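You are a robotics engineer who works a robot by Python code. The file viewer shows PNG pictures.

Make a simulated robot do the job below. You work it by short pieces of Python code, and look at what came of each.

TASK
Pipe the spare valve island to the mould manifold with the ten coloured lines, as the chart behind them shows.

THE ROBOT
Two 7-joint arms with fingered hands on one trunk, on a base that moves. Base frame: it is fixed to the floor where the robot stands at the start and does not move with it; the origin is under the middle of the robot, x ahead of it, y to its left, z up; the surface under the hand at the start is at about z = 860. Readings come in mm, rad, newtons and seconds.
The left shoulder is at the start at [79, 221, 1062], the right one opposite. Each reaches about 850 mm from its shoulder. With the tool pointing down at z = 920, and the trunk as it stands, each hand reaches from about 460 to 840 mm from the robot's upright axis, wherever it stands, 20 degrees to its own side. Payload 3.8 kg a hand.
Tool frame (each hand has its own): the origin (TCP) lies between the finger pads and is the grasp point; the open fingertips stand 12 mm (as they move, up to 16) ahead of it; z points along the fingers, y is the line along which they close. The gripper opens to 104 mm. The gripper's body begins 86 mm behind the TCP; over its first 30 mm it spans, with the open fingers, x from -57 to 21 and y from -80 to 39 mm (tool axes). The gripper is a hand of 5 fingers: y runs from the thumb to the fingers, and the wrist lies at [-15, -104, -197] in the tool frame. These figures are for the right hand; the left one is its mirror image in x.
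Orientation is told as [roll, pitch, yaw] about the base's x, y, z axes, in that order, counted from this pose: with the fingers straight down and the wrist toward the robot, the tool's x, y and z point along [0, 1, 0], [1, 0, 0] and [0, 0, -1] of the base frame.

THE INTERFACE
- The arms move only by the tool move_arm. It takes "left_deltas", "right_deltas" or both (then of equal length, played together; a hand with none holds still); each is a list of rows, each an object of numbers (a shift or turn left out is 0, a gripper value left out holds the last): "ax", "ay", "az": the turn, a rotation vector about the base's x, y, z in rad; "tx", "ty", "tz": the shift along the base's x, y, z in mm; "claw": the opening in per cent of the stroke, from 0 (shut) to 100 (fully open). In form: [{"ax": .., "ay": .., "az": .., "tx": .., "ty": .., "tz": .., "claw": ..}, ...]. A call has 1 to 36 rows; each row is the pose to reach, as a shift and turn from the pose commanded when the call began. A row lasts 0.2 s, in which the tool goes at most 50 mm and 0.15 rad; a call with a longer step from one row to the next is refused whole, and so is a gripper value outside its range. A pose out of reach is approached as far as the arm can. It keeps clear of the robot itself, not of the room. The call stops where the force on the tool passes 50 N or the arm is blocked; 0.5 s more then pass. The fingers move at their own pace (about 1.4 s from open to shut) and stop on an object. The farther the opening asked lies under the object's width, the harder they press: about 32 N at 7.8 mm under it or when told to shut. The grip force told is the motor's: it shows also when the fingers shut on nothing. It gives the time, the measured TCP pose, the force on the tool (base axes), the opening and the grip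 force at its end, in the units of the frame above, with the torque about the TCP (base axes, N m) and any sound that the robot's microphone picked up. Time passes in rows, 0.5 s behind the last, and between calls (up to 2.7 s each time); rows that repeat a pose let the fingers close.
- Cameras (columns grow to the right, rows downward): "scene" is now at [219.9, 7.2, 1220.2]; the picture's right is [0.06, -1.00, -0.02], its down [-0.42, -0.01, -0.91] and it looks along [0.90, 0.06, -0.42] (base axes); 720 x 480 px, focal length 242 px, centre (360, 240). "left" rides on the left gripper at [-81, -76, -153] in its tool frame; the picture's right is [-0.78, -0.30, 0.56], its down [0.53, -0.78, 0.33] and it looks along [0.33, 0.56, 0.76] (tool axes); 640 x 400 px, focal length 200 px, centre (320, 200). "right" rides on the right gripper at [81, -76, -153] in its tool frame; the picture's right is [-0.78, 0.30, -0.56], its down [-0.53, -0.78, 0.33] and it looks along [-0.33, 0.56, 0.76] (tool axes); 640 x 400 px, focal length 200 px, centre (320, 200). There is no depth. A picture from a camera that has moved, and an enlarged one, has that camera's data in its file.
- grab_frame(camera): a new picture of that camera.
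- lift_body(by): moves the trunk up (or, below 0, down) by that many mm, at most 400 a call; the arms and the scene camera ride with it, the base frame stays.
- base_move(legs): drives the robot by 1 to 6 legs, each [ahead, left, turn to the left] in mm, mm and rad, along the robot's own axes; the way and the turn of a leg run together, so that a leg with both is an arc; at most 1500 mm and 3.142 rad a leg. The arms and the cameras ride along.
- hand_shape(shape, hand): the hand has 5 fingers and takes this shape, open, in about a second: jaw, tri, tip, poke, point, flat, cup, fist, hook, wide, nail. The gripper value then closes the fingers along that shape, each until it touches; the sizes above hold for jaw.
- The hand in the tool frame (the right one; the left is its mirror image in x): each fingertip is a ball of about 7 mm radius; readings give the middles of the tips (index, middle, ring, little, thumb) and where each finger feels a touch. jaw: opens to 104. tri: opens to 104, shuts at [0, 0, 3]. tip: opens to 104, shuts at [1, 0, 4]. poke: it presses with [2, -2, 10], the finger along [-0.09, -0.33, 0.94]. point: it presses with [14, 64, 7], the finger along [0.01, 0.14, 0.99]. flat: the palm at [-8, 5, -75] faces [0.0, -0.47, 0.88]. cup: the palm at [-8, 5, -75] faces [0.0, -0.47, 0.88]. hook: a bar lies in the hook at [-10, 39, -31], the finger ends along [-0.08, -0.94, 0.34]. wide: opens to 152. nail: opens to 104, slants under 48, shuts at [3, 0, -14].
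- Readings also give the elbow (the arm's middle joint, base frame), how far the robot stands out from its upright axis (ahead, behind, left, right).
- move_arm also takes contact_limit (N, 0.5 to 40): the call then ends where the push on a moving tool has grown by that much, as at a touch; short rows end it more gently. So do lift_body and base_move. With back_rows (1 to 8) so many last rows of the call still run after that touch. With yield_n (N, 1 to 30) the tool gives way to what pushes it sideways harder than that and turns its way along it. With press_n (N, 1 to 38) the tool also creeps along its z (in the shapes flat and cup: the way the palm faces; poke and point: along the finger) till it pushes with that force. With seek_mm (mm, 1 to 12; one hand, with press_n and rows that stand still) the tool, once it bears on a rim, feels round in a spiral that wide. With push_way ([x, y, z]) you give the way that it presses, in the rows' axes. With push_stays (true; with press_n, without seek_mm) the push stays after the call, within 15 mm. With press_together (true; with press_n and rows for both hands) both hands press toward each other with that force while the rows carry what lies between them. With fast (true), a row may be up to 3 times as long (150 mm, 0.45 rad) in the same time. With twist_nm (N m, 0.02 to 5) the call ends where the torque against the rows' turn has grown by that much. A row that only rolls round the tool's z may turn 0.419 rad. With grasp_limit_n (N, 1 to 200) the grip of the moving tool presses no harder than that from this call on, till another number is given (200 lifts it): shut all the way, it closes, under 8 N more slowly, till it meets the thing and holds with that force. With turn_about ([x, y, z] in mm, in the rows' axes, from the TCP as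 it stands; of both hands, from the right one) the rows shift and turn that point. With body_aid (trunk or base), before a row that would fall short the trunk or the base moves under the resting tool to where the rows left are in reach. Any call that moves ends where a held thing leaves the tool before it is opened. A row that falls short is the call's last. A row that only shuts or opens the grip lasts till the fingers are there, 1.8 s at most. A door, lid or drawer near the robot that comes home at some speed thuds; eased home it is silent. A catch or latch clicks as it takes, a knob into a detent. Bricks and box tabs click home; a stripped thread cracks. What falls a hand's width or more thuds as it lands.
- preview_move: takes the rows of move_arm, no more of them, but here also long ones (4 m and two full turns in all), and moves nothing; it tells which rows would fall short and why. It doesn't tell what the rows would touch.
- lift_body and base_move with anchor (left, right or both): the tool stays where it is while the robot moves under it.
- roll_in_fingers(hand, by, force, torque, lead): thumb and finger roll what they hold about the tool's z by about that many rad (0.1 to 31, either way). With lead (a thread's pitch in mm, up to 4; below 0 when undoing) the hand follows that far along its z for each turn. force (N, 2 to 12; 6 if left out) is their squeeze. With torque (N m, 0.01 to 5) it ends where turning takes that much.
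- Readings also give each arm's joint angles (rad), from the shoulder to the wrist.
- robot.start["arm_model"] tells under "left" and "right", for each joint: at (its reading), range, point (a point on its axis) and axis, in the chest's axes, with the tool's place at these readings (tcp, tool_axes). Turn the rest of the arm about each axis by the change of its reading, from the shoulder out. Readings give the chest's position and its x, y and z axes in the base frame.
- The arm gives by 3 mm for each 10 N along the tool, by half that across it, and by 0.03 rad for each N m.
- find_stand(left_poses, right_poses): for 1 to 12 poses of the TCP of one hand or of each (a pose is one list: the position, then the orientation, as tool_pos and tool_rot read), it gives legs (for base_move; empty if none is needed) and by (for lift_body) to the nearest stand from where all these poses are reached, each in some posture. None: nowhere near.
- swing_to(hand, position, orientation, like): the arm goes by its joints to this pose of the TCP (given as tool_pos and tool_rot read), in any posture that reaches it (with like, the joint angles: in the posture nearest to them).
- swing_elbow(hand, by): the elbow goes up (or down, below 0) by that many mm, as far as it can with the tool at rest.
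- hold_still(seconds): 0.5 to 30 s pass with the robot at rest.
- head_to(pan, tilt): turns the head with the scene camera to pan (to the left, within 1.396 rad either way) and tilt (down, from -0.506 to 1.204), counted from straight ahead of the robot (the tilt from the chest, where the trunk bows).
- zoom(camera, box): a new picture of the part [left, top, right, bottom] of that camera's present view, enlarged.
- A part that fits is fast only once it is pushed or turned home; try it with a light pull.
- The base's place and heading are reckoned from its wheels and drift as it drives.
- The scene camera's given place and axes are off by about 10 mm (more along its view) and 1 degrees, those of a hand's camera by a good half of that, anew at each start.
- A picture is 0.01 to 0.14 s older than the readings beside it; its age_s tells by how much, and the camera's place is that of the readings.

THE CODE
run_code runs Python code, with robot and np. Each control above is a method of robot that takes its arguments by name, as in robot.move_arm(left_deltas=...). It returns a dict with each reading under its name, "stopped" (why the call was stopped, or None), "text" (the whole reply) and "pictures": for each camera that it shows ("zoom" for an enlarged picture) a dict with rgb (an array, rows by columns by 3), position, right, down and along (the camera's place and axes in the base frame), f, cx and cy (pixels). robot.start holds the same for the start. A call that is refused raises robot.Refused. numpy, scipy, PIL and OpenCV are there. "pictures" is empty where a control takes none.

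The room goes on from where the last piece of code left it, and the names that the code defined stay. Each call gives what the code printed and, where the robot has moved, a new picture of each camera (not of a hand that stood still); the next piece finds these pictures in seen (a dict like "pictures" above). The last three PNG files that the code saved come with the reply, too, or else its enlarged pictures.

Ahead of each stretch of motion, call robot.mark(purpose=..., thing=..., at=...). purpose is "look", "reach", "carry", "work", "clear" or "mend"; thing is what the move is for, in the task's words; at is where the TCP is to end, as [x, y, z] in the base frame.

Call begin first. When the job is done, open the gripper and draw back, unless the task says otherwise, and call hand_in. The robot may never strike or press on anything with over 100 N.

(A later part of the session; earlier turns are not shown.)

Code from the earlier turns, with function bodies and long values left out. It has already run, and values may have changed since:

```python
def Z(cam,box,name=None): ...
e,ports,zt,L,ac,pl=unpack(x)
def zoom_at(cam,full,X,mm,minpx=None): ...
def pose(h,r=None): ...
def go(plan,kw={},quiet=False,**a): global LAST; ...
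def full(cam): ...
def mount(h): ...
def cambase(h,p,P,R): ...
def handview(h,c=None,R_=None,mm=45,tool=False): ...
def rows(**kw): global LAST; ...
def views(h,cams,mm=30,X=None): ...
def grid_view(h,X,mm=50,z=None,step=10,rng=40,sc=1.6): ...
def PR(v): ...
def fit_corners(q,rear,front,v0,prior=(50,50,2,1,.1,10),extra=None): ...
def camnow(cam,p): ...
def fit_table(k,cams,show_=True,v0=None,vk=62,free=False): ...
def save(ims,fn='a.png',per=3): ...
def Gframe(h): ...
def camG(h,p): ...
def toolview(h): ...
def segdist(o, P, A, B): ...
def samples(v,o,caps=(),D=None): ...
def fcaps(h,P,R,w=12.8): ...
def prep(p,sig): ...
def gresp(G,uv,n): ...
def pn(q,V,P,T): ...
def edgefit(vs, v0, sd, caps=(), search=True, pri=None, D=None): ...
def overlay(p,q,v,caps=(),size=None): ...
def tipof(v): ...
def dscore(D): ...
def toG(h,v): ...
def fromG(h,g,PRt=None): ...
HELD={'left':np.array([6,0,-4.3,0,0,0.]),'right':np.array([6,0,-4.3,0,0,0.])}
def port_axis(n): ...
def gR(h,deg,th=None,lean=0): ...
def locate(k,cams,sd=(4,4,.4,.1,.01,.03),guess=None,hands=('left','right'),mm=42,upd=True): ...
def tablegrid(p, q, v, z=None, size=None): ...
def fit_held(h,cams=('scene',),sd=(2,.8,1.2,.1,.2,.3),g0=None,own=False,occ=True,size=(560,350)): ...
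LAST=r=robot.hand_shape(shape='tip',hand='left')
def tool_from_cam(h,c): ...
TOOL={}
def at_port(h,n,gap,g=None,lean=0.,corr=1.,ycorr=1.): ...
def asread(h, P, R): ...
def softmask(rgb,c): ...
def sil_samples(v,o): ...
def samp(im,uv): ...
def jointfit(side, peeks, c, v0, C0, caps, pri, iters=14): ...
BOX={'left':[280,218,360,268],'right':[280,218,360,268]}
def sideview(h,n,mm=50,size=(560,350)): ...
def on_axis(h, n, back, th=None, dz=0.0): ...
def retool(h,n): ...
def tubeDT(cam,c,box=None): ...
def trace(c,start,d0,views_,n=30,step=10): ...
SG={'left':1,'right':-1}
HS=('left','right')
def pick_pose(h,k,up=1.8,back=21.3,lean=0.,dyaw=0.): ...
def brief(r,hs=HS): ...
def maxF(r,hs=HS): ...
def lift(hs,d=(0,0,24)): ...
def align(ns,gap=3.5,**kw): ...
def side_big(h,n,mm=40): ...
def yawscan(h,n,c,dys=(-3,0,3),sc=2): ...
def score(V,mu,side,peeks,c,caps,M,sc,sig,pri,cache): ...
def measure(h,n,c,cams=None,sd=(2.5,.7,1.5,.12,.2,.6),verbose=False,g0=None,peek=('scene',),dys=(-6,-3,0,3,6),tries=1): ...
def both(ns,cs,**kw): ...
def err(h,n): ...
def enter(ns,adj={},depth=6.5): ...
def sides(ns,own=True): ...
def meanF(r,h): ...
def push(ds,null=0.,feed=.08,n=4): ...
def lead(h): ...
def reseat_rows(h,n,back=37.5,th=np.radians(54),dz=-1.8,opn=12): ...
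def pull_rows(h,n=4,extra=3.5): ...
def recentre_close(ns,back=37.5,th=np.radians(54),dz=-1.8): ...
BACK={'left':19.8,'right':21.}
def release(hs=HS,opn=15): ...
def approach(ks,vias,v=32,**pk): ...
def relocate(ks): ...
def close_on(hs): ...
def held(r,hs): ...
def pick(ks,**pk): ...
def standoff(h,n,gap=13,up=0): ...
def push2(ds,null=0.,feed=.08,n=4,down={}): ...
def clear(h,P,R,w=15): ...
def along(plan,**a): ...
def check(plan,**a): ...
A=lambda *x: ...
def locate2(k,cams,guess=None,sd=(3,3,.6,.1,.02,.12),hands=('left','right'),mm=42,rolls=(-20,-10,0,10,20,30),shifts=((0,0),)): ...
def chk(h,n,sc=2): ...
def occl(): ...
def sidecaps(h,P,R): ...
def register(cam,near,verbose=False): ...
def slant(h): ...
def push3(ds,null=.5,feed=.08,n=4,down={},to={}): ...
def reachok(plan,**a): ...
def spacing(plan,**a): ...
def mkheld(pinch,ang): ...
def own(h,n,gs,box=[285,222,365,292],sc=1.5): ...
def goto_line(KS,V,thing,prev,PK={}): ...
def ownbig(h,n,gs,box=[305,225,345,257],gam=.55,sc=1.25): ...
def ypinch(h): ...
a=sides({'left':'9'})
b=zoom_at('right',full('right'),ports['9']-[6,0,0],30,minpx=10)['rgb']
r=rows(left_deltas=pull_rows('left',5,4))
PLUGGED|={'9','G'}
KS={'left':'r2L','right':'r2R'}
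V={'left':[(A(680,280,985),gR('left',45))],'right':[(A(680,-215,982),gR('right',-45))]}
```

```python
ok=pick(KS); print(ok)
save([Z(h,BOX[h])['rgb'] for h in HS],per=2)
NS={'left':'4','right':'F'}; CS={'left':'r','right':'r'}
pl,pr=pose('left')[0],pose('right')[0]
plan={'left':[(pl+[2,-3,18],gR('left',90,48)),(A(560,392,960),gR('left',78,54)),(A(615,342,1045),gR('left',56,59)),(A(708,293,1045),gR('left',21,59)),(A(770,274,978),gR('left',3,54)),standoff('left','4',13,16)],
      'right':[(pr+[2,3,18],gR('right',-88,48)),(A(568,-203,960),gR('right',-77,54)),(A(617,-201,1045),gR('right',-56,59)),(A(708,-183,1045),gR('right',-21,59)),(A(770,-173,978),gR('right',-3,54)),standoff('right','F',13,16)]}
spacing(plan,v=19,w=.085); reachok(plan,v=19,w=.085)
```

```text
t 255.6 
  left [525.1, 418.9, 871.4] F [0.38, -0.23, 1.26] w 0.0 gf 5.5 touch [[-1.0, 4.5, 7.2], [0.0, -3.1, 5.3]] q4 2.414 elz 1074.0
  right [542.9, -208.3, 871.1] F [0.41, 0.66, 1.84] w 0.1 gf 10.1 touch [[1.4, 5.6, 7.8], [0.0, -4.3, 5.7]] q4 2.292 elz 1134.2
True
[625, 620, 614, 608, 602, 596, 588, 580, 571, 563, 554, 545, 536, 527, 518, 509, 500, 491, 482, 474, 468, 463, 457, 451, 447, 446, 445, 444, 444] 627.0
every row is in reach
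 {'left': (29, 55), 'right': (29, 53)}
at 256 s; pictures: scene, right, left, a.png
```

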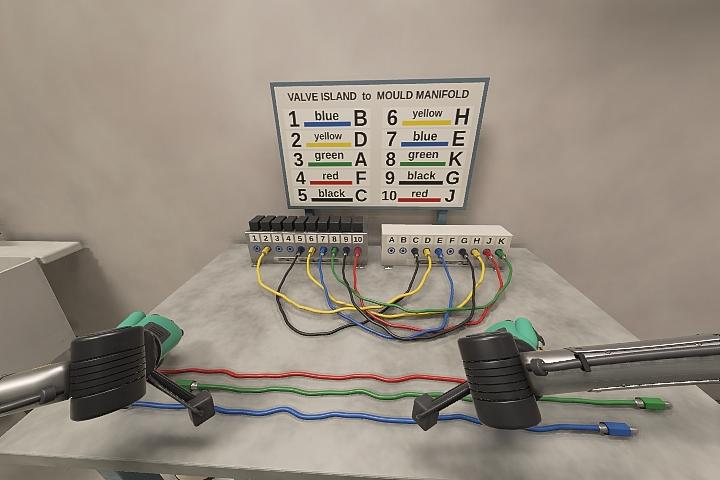

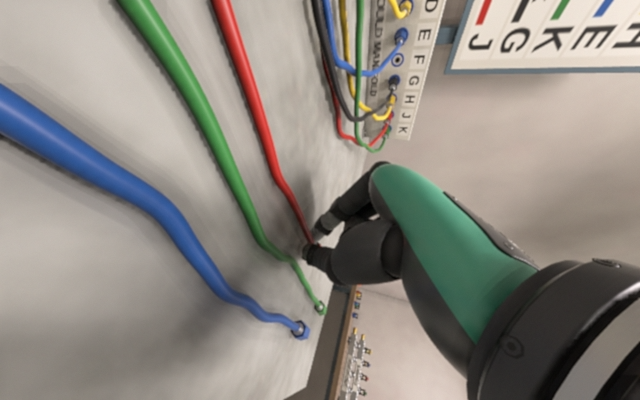

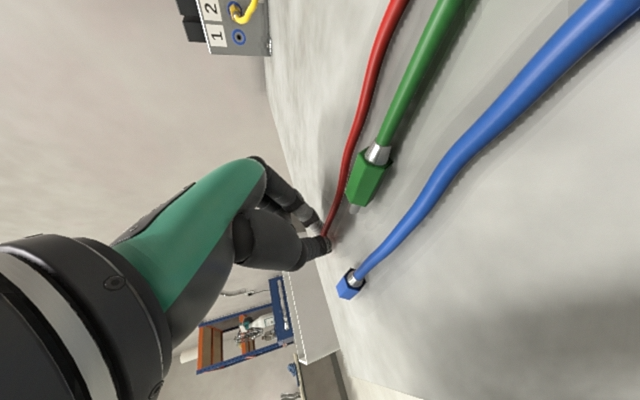

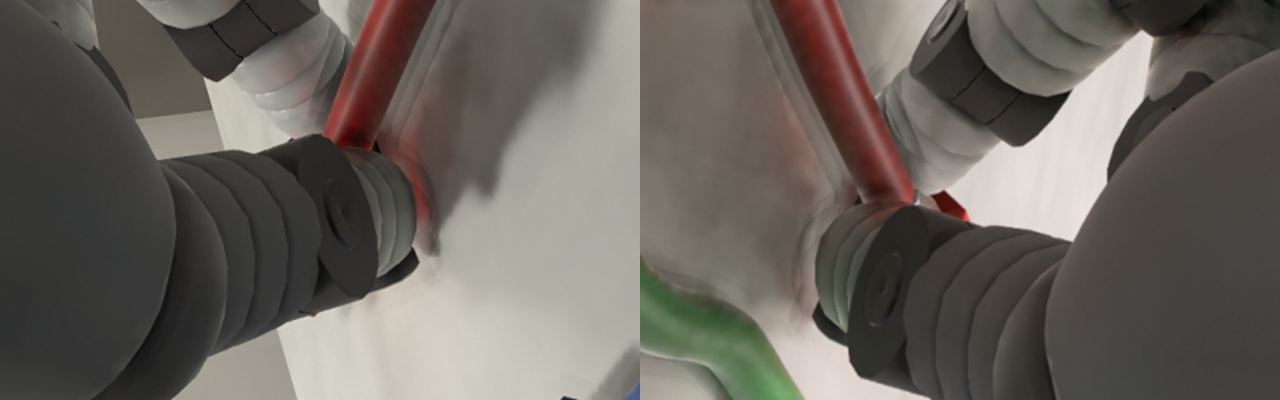

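```python
robot.mark(purpose='carry',thing='second red line, to ports 4 and F',at=[float(x) for x in plan['left'][-1][0]])
r=go(plan,v=19,w=.085,quiet=True); brief(r)
both(NS,CS)
```

```text
t 261.9 
  left [807.8, 270.3, 931.2] F [-0.5, -0.4, -0.5] w 0.0 gf 4.1 touch [[-1.9, 5.4, 5.5], [0.5, -3.3, 7.0]] q4 1.253 elz 1082.2
  right [812.5, -171.3, 932.6] F [-0.1, 0.4, 0.7] w 0.1 gf 3.8 touch [[1.8, 2.3, 5.8], [0.7, -4.3, 6.2]] q4 1.278 elz 1090.4
left 4 pinch [ 3.4 -2.5 -5.6] [ 5.1 -8.8 -4.6] port-tip [ 15.2  -2.4 -23.3] axis [ 5.4 -8.9] alts -2.5:114 -2.4:114 -2.4:114 -2.4:114 -2.5:114 tool-read [-0.   2.4  0.4]
right F pinch [ 3.1 -1.2 -6.3] [-3.1 -6.6  4.5] port-tip [ 14.1   4.2 -21.5] axis [-2.8 -6.9] alts 4.2:128 4.1:128 4.2:128 4.2:128 4.2:128 tool-read [ 0.7 -1.  -0.4]
at 262 s; pictures: scene, right, left, a.png
```

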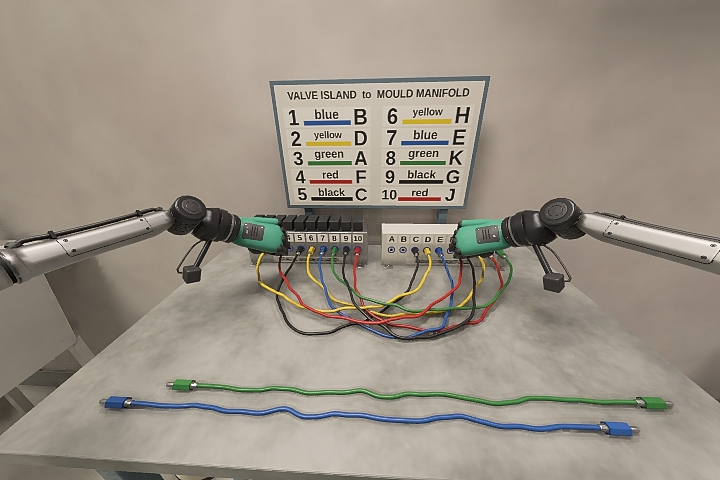

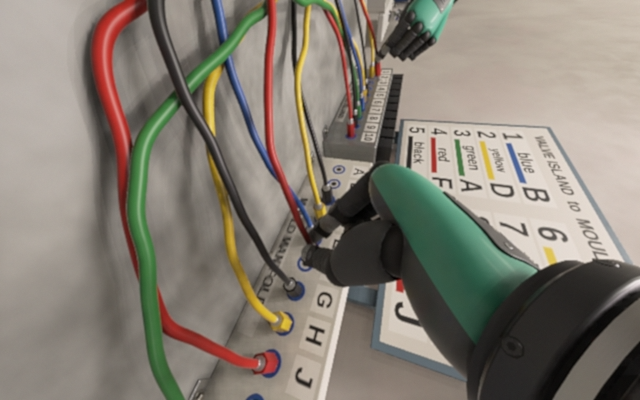

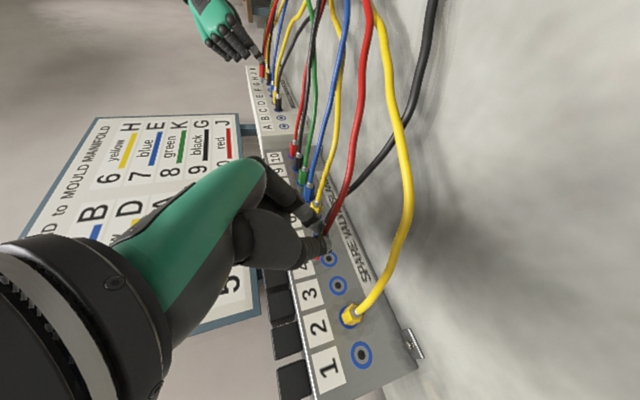

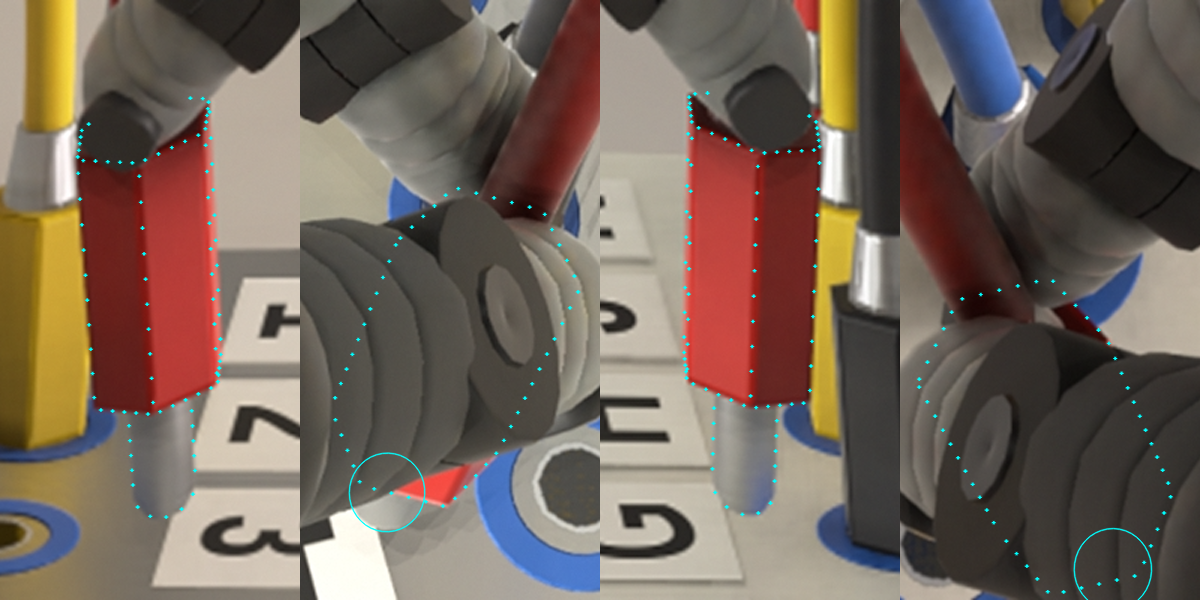

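```python
def aligncheck():
    align(NS)
    for h in NS: retool(h,NS[h]); print(h,err(h,NS[h]).round(1),(TOOL[h][0]-pose(h)[0]).round(1),round(ypinch(h),1))
    save([chk(h,NS[h]) for h in NS],'s3.png',per=2)
    save([own('left',NS['left'],[HELD['left']],box=[285,226,345,278],sc=1.1),own('right',NS['right'],[HELD['right']],box=[295,226,355,278],sc=1.1)],per=2)
if reachok({h:[at_port(h,n,-12)] for h,n in NS.items()},v=10): aligncheck()
```

```text
every row is in reach
 {'left': (6, 27), 'right': (6, 26)}
t 263.3 
  left [820.5, 273.8, 916.3] F [0.0, -0.7, -0.5] w 0.0 gf 4.8 touch [[-0.8, 4.9, 5.5], [-0.1, -3.2, 7.1]] q4 0.892 elz 1077.7
  right [823.0, -170.2, 916.6] F [0.1, 0.3, -0.3] w 0.1 gf 4.1 touch [[0.7, 2.0, 6.2], [0.9, -5.3, 5.8]] q4 1.028 elz 1081.6
left [ 2.8 -0.5 -0. ] [-0.   1.4  0.5] -1.5
right [ 3.7 -0.2 -0.1] [ 0.9 -0.8  0.5] -1.2
px/mm 13.554236249576016
px/mm 13.301899116076946
  reg left [('3', 18, 0.1, 0.5), ('2', 15, -0.2, 0.6), ('1', 60, -0.2, 0.3), ('10', 10, 0.3, 0.4), ('A', 60, 0.1, 0.6), ('B', 60, 0.1, 0.5)] [ 0.26  1.65  0.84 -0.24 -0.7  -0.04  0.09 -0.13  0.04]
(0, 255, 255) port-tip [ 2.83 -0.53 -0.04]
  reg right [('E', 13, -0.0, 1.5), ('J', 6, -0.2, 0.2), ('B', 13, -0.3, 1.7), ('A', 42, -0.2, 0.3), ('10', 25, 0.5, 0.4), ('9', 22, -0.1, 1.2)] [ 0.06 -0.27 -0.13 -0.43  0.04  0.31  0.04  0.13  0.07]
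(0, 255, 255) port-tip [ 3.67 -0.25 -0.09]
at 263 s; pictures: scene, right, left, s3.png, a.png
```

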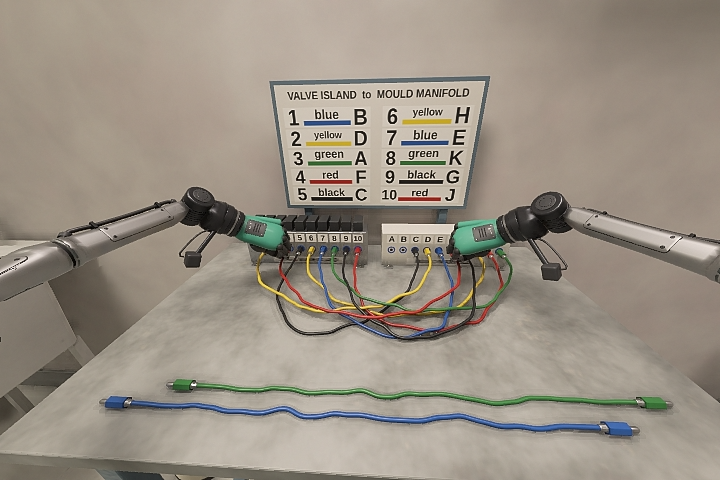

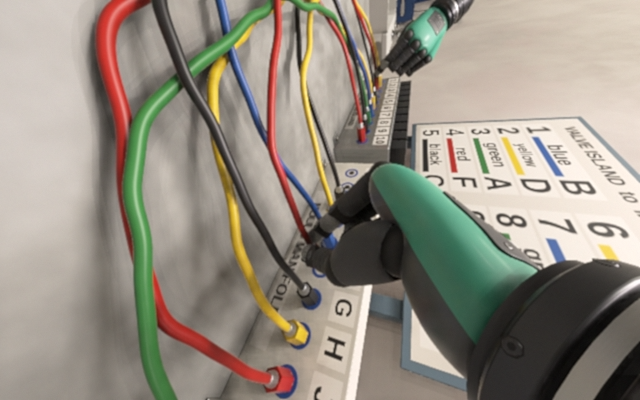

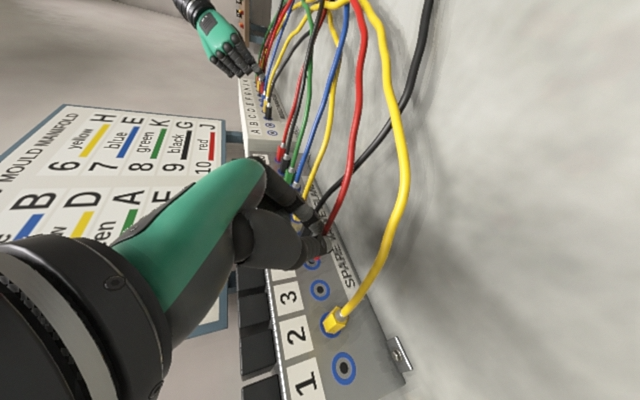

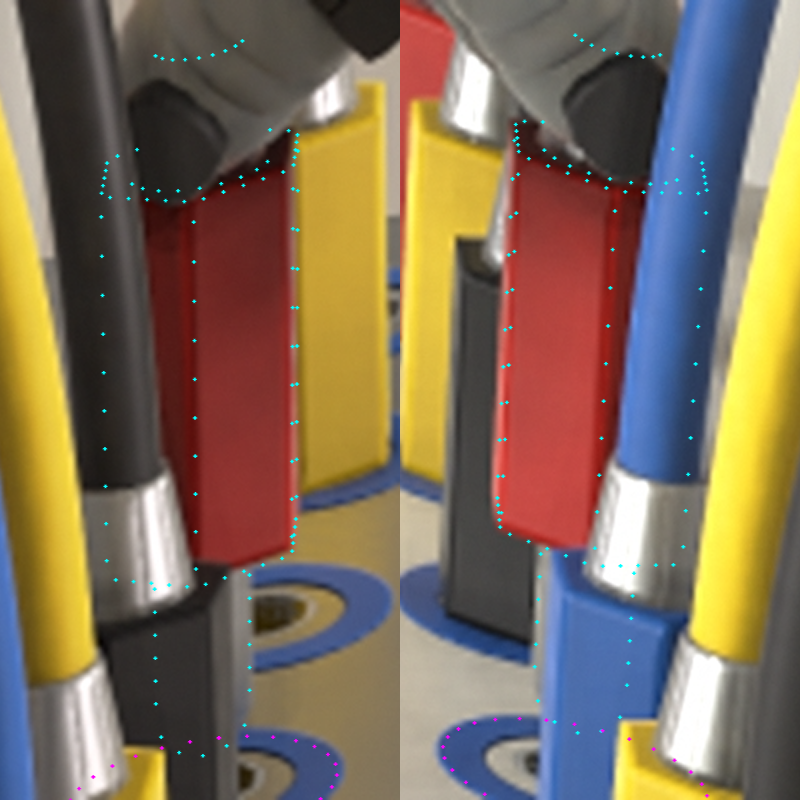

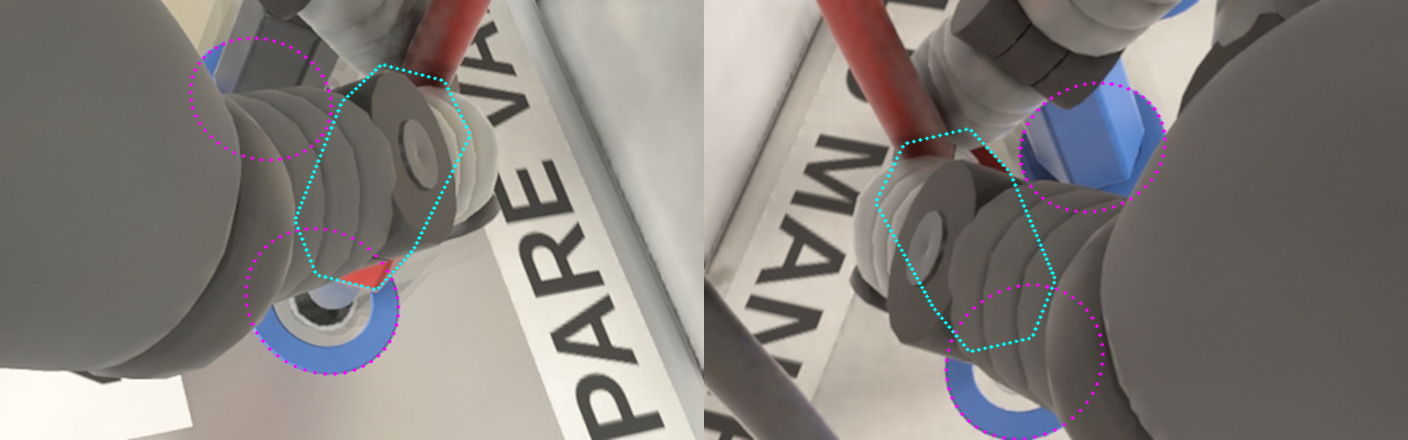

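```python
robot.mark(purpose='work',thing='second red line, push into ports 4 and F',at=[float(x) for x in pose('left')[0]+[20,0,0]])
enter(NS)
save(sides(NS),'s2.png',per=4)
```

```text
t 265.6 stopped in row 7 (right hand): the force on the tool changed by as much as was asked; the commanded pose now lies on the row's line, as far along as the tool got
  left [828.8, 273.2, 915.2] F [0.7, 0.2, 0.3] w 0.0 gf 8.9 touch [[-2.4, 5.0, 5.9], [-1.2, -2.6, 6.4]] q4 0.796 elz 1078.0
  right [833.2, -171.1, 916.9] F [-2.2, 0.7, -0.6] w 0.1 gf 7.4 touch [[1.1, 1.7, 6.1], [0.9, -4.9, 6.0]] q4 0.937 elz 1079.7
  travel left [ 8.3 -0.6 -1.1] gap was 2.8
  travel right [10.2 -0.9  0.3] gap was 3.7
at 266 s; pictures: scene, right, left, s2.png
```

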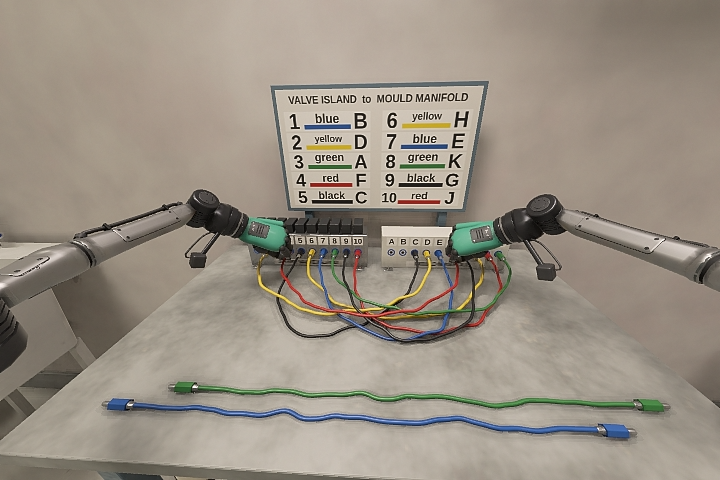

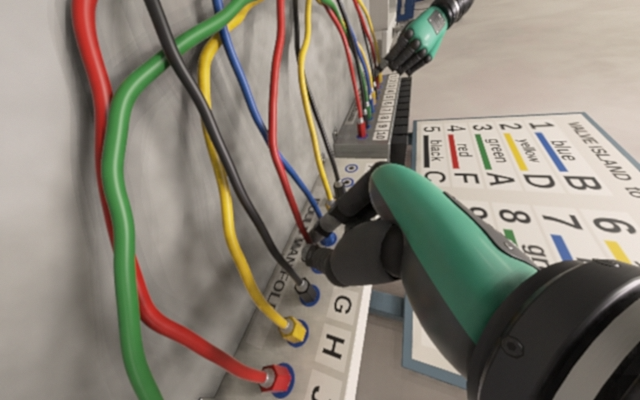

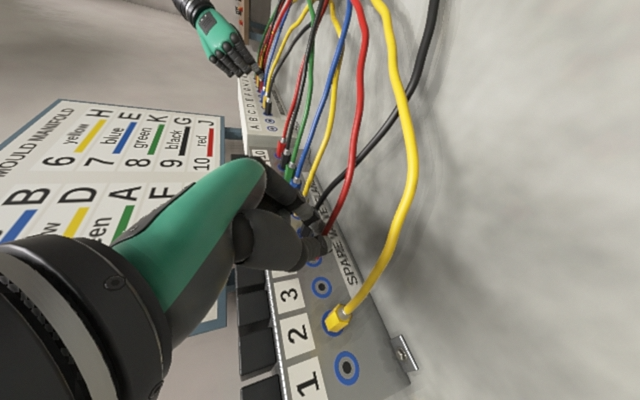

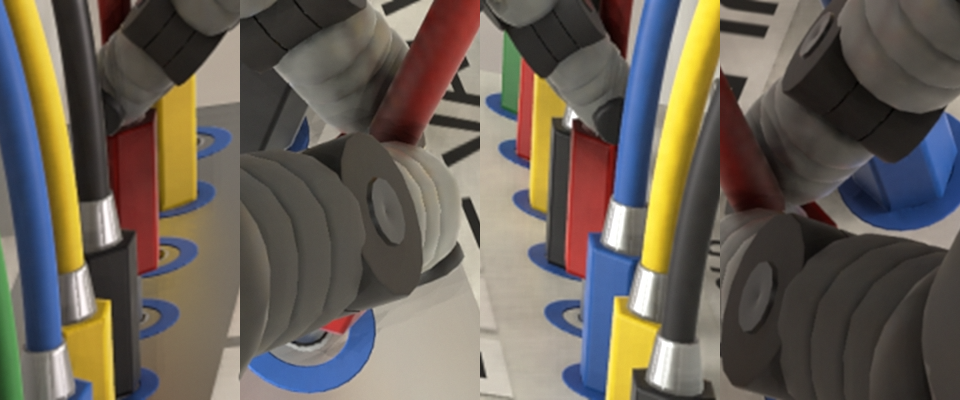

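```python
push3({'left':11,'right':9},n=5,to={'left':46,'right':43})
save(sides(NS),'s2.png',per=4); print([l for l in LAST['text'].split('\n') if 'finger' in l])
```

```text
t 267.1 
  left [837.7, 273.9, 917.6] F [-4.9, -0.17, 0.88] w 0.0 gf 11.6 touch [[-6.0, 4.0, 6.6], [-4.7, -2.8, 6.9]] q4 0.916 elz 1067.7
  right [838.0, -172.2, 917.0] F [-8.91, 0.47, -0.4] w 0.1 gf 11.9 touch [[1.2, 2.5, 6.0], [1.1, -5.1, 6.3]] q4 0.916 elz 1075.5
  slant {'left': np.float64(46.1), 'right': np.float64(42.5)}
['left_fingertips: [[-7.2, 9.2, 4.9], [7.8, -1.6, -58.6], [25.3, -4.0, -65.3], [37.6, -4.7, -70.0], [-4.3, -8.1, 4.2]]', 'right_fingertips: [[0.6, 7.7, 5.0], [-7.7, -2.4, -58.6], [-25.0, -4.8, -65.9], [-36.3, -5.6, -71.3], [0.0, -10.3, 3.7]]']
at 267 s; pictures: scene, right, left, s2.png
```

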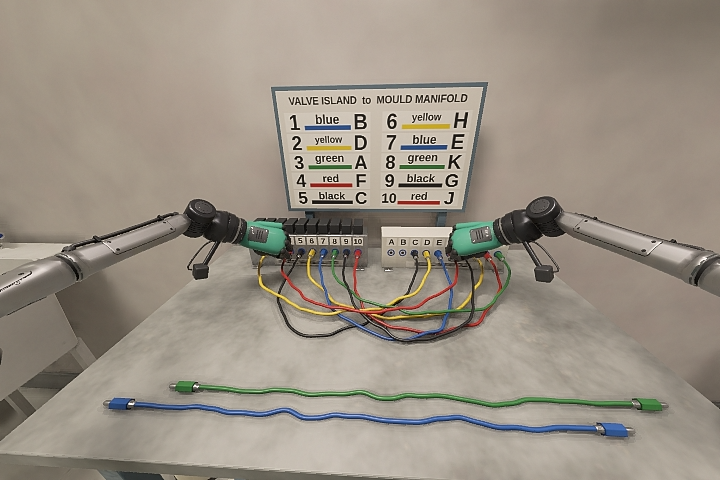

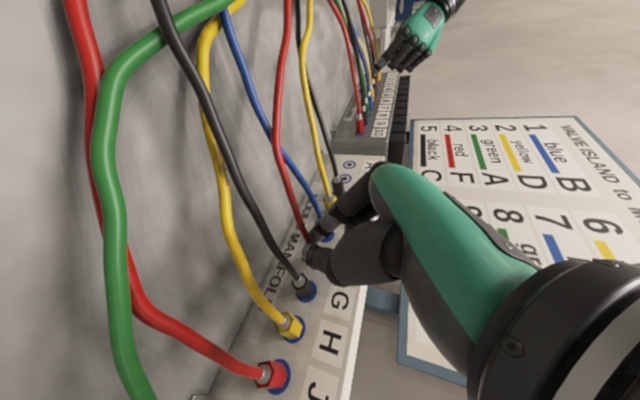

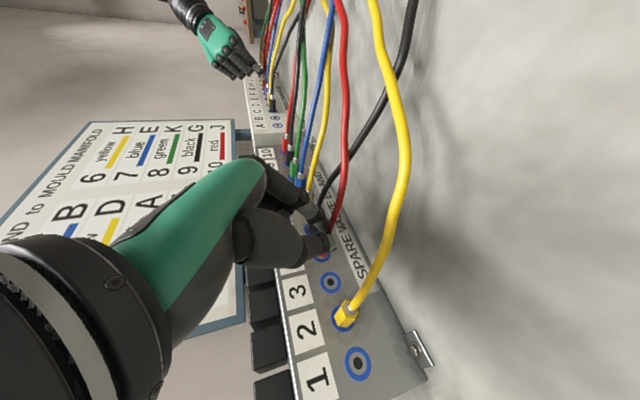

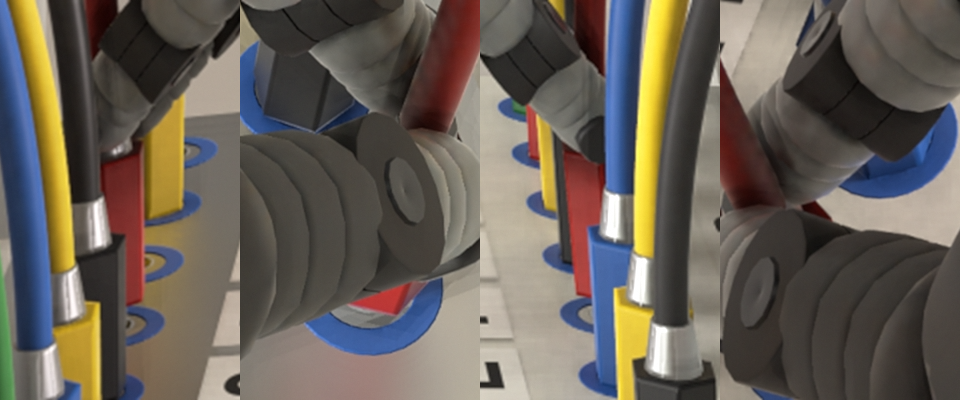

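```python
def push_rows(h,d,null=.5,feed=.08,n=4,down=0.):
    F=meanF(LAST,h); cy,cz=np.clip(F[1]*null,-1.5,1.5),np.clip(F[2]*null,-1.2,.6)
    return [dict(tx=float(d*s),ty=float(cy*min(2*s,1)+(SG[h]*feed+.011)*d*s),tz=float(cz*min(2*s,1)-down*s)) for s in list((np.arange(n)+1)/n)+[1,1]]
rr=reseat_rows('left','4',back=38.,th=np.radians(53),dz=1.2,opn=11); print(rr[-1])
robot.mark(purpose='mend',thing='red plug at port 4: grip anew; red plug at F: press home',at=[float(x) for x in on_axis('left','4',38.,np.radians(53),.5)[0]])
r=rows(left_deltas=rr+rr[-1:]*2,right_deltas=push_rows('right',10.5,down=.3),grasp_limit_n=12); brief(r)
save(sides(NS),'s2.png',per=4)
retool('left','4'); print(TOOL['left'][0],on_axis('left','4',38.,np.radians(53),.5)[0])
```

```text
{'tx': -3.7193637856912787, 'ty': -2.795630259337437, 'tz': -3.1359290674081475, 'ax': 0.002958604173185784, 'ay': -0.12119369935126861, 'az': 0.08638614825571227}
t 269.4  heard: snap
  left [835.1, 271.4, 911.1] F [-0.01, -0.02, -0.13] w 12.2 gf 0.1 touch [] q4 1.147 elz 1060.8
  right [846.3, -171.1, 916.4] F [-19.38, 1.02, -0.11] w 0.1 gf 12.1 touch [[2.3, 2.2, 5.4], [-0.1, -4.9, 6.4]] q4 0.834 elz 1078.6
[835.16 272.23 912.8 ] [833.25 272.04 913.47]
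at 269 s; pictures: scene, right, left, s2.png
```

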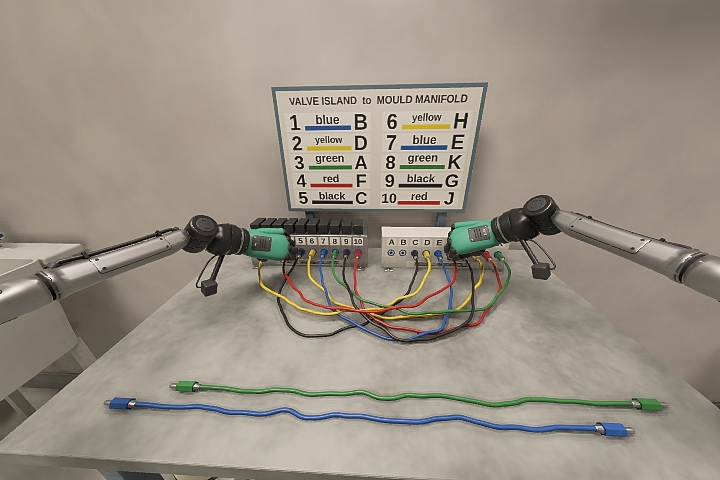

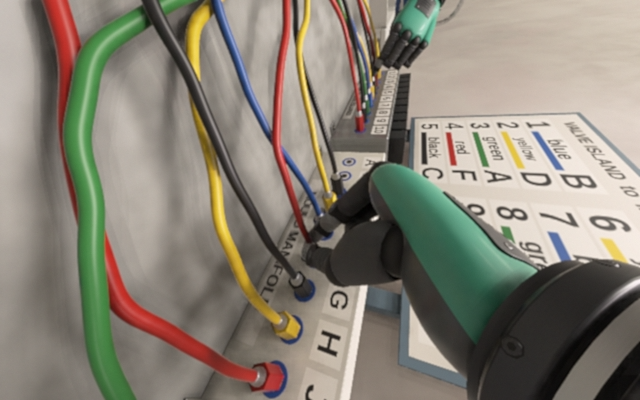

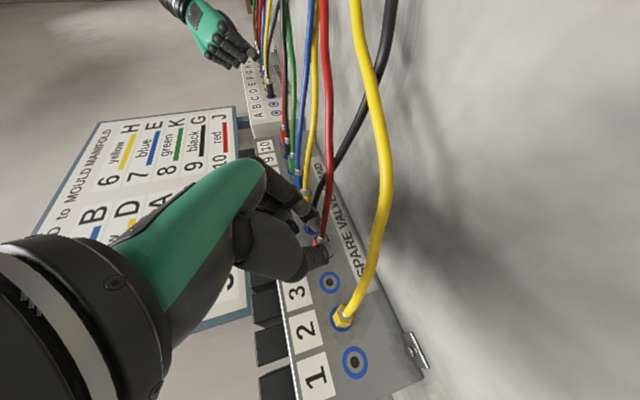

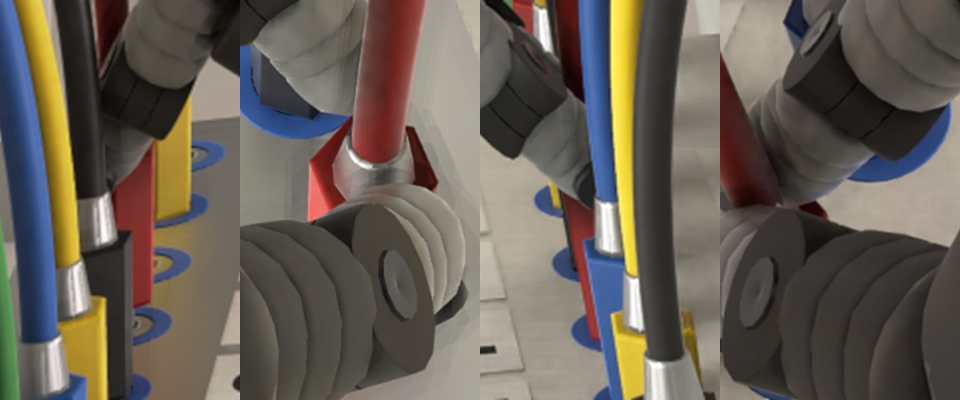

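```python
P,R=asread('left',*on_axis('left','4',38.,np.radians(53),.6)); d=P-pose('left')[0]; print(d.round(1)); x=dict(tx=float(d[0]),ty=float(d[1]),tz=float(d[2]))
r=rows(left_deltas=[x,x,{**x,'claw':0},x,x],right_deltas=pull_rows('right',5,3.8),grasp_limit_n=12); brief(r)
save(sides(NS),'s2.png',per=4); print([l for l in LAST['text'].split('\n') if 'finger' in l])
```

```text
[-1.9 -0.2  0.8]
t 270.8 
  left [837.0, 271.7, 911.0] F [-2.61, 0.07, 0.12] w 7.3 gf 7.3 touch [[0.8, 6.4, 6.8], [1.7, -6.7, 7.5]] q4 1.161 elz 1060.1
  right [841.1, -172.2, 914.8] F [6.17, 0.26, 0.34] w 0.1 gf 4.5 touch [[-0.4, 4.5, 7.4], [-0.1, -2.5, 6.7]] q4 0.942 elz 1076.1
['left_fingertips: [[-0.9, 9.2, 4.1], [9.0, -2.4, -52.7], [25.1, -6.0, -59.8], [36.1, -7.3, -65.5], [0.6, -10.3, 3.2]]', 'right_fingertips: [[1.3, 8.8, 4.6], [-8.9, -3.2, -54.4], [-25.2, -5.0, -61.3], [-36.7, -7.0, -67.2], [0.0, -9.2, 3.7]]']
at 271 s; pictures: scene, right, left, s2.png
```

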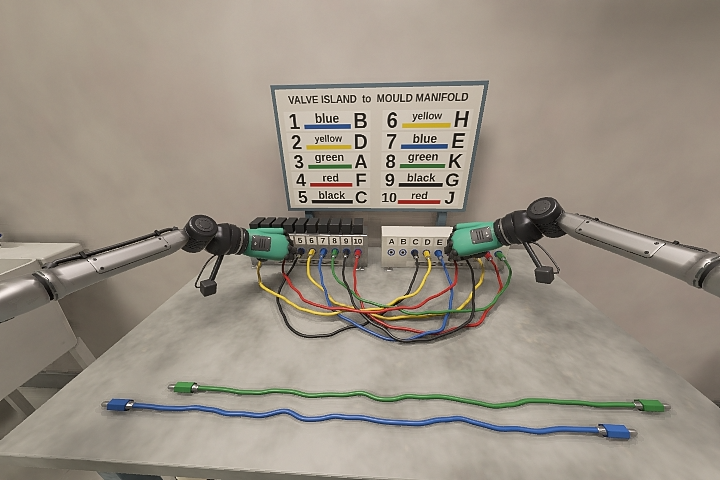

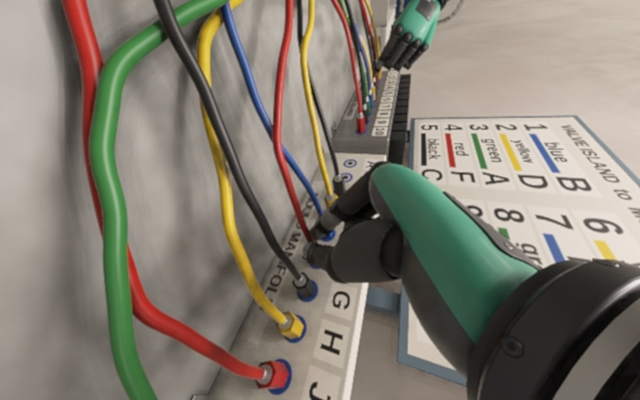

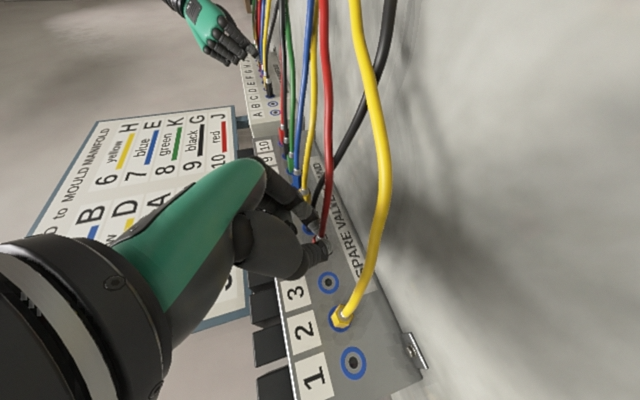

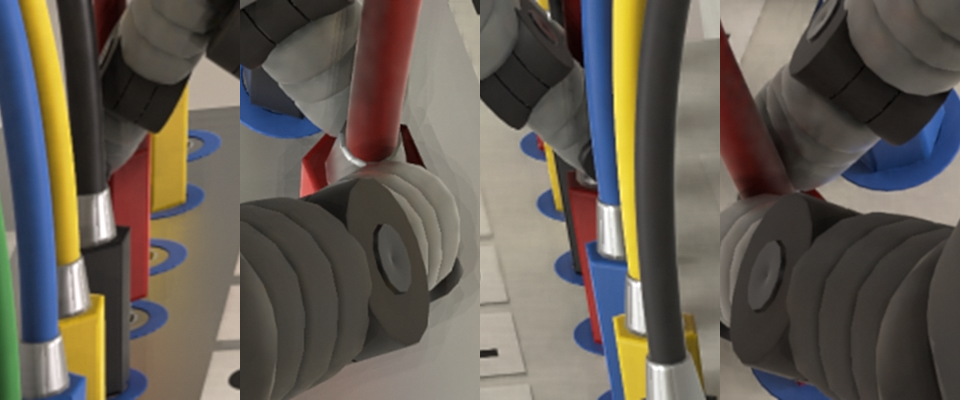

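```python
robot.mark(purpose='work',thing='red plug, press home into port 4',at=[float(x) for x in pose('left')[0]+[6,0,1]])
r=rows(left_deltas=push_rows('left',13,null=.4,feed=.1,n=5),right_deltas=[dict(tx=2.5)]*7,grasp_limit_n=12); brief(r)
save(sides(NS),'s2.png',per=4); print([l for l in LAST['text'].split('\n') if 'finger' in l])
```

```text
t 272.3  heard: snap
  left [842.8, 271.3, 913.5] F [-16.86, -0.36, 0.71] w 7.0 gf 11.7 touch [[-2.2, 4.6, 4.7], [0.5, -5.4, 5.6]] q4 1.089 elz 1060.6
  right [840.0, -173.8, 916.3] F [4.29, -0.36, -0.38] w 0.1 gf 5.1 touch [[-0.4, 4.3, 8.2], [0.0, -3.0, 7.4]] q4 0.92 elz 1076.6
['left_fingertips: [[-2.2, 8.3, 2.9], [7.4, -2.6, -59.0], [25.4, -4.4, -64.8], [37.4, -5.1, -71.0], [-2.9, -8.4, 2.8]]', 'right_fingertips: [[1.3, 8.8, 4.6], [-8.4, -2.3, -52.3], [-25.2, -6.3, -60.5], [-36.2, -7.1, -65.5], [0.0, -9.2, 3.7]]']
at 272 s; pictures: scene, left, s2.png
```

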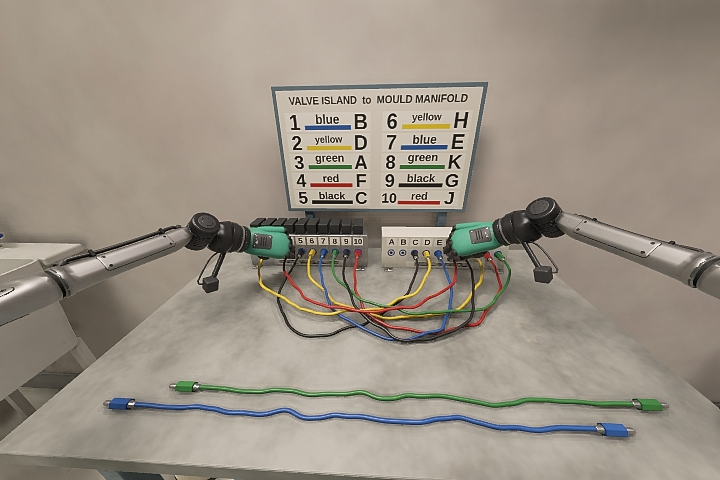

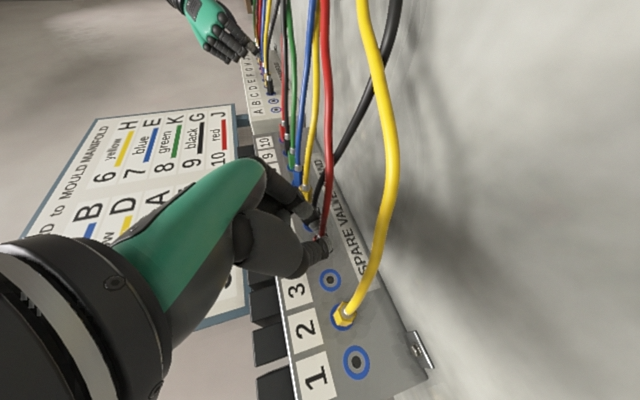

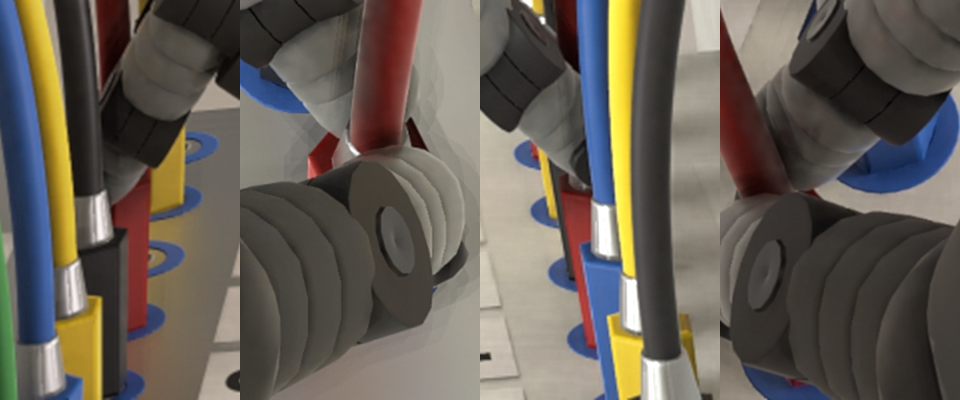

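```python
robot.mark(purpose='work',thing='red plug in port 4, light pull check',at=[float(x) for x in pose('left')[0]-[6,0,0]])
r=rows(left_deltas=pull_rows('left',5,3)); brief(r)
save(sides(NS),'s2.png',per=4)
ims=[]
for k in ('g2L','g2R','b2L','b2R'):
    ims+=locate2(k,('scene',),sd=(3,3,.5,.1,.02,.05),rolls=(0,),shifts=((0,0),(2,2),(-2,-2)))[2]
save(ims,per=2)
am=robot.start['arm_model']['left']; print(am if not isinstance(am,dict) else {k:(v if k!='joints' else [j['range'] for j in v]) for k,v in am.items()})
for KS in ({'left':'g2L','right':'g2R'},{'left':'b2L','right':'b2R'}):
    T={h:pick_pose(h,k,back=BACK[h]) for h,k in KS.items()}
    V={'left':[(A(665,290,985),gR('left',45))],'right':[(A(670,-240,985),gR('right',-45))]}
    reachok({h:[(pose(h)[0]+[-12,0,30],pose(h)[1])]+V[h]+[(T[h][0]+[0,0,45],T[h][1]),(T[h][0]+[0,0,9],T[h][1]),T[h]] for h in T},v=32,smooth=1.5)
```

```text
t 273.5 
  left [838.8, 271.4, 912.0] F [8.1, -0.87, 1.1] w 4.3 gf 11.5 touch [[-0.1, 3.9, 3.7], [-0.4, -4.4, 2.9]] q4 1.15 elz 1066.4
  right [841.2, -172.1, 913.0] F [-1.06, 0.01, 0.7] w 0.1 gf 4.8 touch [[1.2, 4.7, 7.3], [0.1, -2.9, 6.2]] q4 0.932 elz 1074.9
g2L [503.9 319.6 867.5] [90.9 -0.  -0.1] moved [-0.3 -0.3] [(104, 110)] [0.95, 0.95, 0.95]
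g2R [ 515.9 -353.4  867.4] [-88.8  -0.    0.3] moved [-0.2  1. ] [(97, 110)] [0.87, 0.88, 0.87]
b2L [474.2 395.8 867.3] [90.6 -0.1  0. ] moved [-0.1 -0.5] [(105, 110)] [0.95, 0.95, 0.95]
b2R [ 480.2 -277.5  867.3] [-89.6  -0.   -0.3] moved [0.  0.8] [(103, 110)] [0.94, 0.94, 0.94]
{'at': [2.08654, 0.73059, -0.8025, 1.42244, 1.1863, -2.0101, 0.49655], 'range': [[-1.15192, 2.96706], [-0.40143, 2.56563], [-2.56563, 2.56563], [0.03491, 2.51327], [-2.86234, 2.86234], [-2.00713, 2.00713], [-3.00197, 3.00197]], 'point': [[39.6, 152.1, 0.2], [39.6, 221.1, 0.2], [96.4, 279.5, 32.4], [231.0, 400.1, 132.4], [267.4, 376.7, 232.5], [305.2, 280.6, 430.2], [347.9, 280.6, 395.6]], 'axis': [[0.0, -1.0, 0.0], [-0.4935, 0.0, 0.8698], [-0.6478, -0.6673, -0.3676], [0.7581, -0.5176, -0.3967], [-0.1694, 0.4311, -0.8863], [-0.2993, -0.8793, -0.3705], [-0.7778, 0.0, 0.6285]], 'slides': [False, False, False, False, False, False, False], 'tcp': [454.4, 265.6, 264.2], 'tool_axes': [[-0.0001, 1.0, -0.0001], [0.97, 0.0001, 0.243], [0.243, 0.0, -0.97]]}
every row is in reach
 {'left': (19, 29), 'right': (19, 29)}
left hand would fall short: row 15, 16, 17, 18, 19 (row 15: joint 4 at its end (1 is at the shoulder); short by 21.0 mm and 0.07 rad; the last pose is in reach with the trunk moved by 50.0 mm; with body_aid the robot looks for a place from which the rows are in reach)
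right hand would fall short: row 16, 17, 18, 19 (row 16: joint 4 at its end (1 is at the shoulder); short by 19.0 mm and 0.07 rad; the last pose is in reach with the trunk moved by 50.0 mm; with body_aid the robot looks for a place from which the rows are in reach)
 {'left': (19, 29), 'right': (19, 29)}
at 274 s; pictures: scene, left, s2.png, a.png
```

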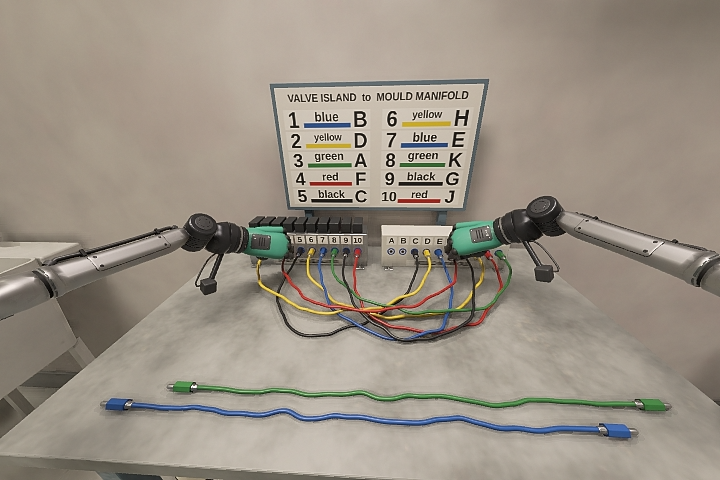

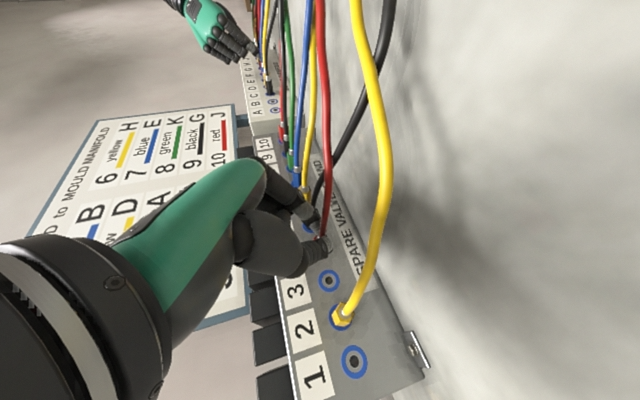

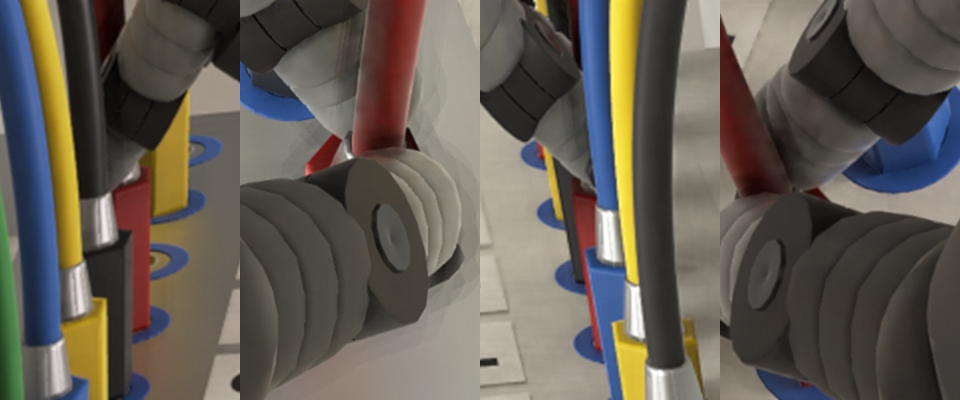

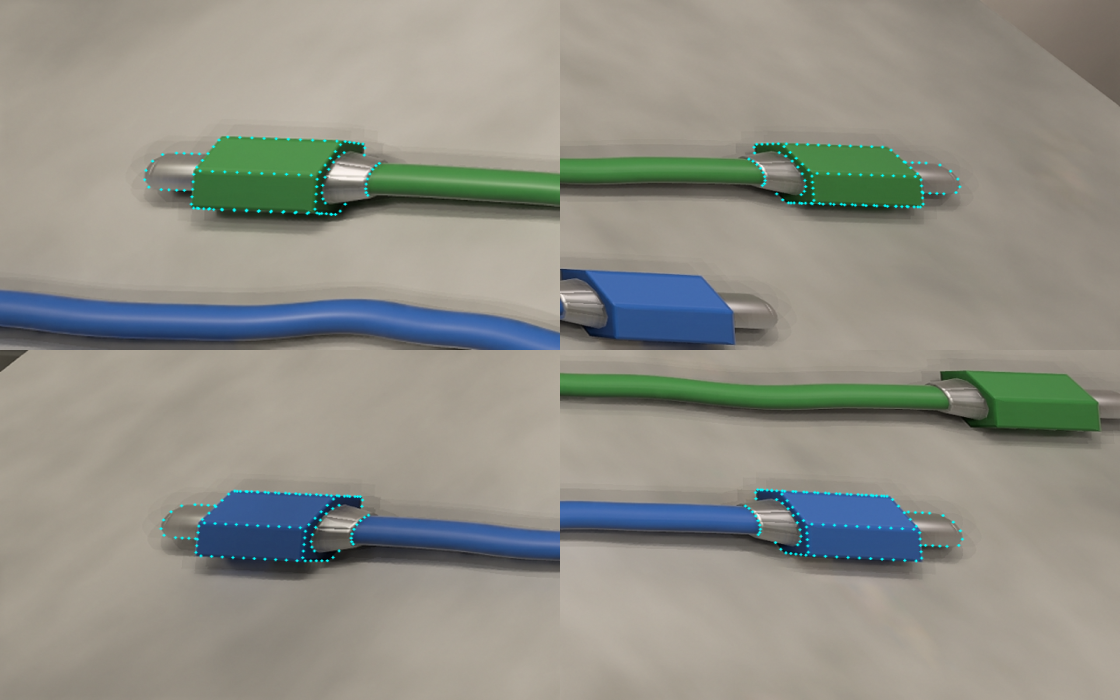

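```python
PLUGGED|={'4','F'}
KS={'left':'g2L','right':'g2R'}
V={'left':[(A(665,285,985),gR('left',45))],'right':[(A(670,-250,985),gR('right',-45))]}
goto_line(KS,V,'second green line, both plugs','red line in 4 and F')
```

```text
every row is in reach
 {'left': (19, 29), 'right': (19, 29)}
t 280.1 
  left [504.9, 297.8, 880.5] F [0.0, 0.7, -0.1] w 16.2 gf 0.0 touch [] q4 2.45 elz 1139.5
  right [515.3, -331.1, 881.0] F [0.2, 0.1, -0.1] w 17.4 gf 0.1 touch [] q4 2.471 elz 1092.1
g2L [504.8 319.7 867. ] [90.4  0.2 -0. ] moved [0.9 0.1] [(58, 67)]
g2R [ 516.  -353.5  867.1] [-88.5  -0.    0.2] moved [ 0.1 -0.1] [(55, 70)]
at 280 s; pictures: scene, right, left, a.png
```

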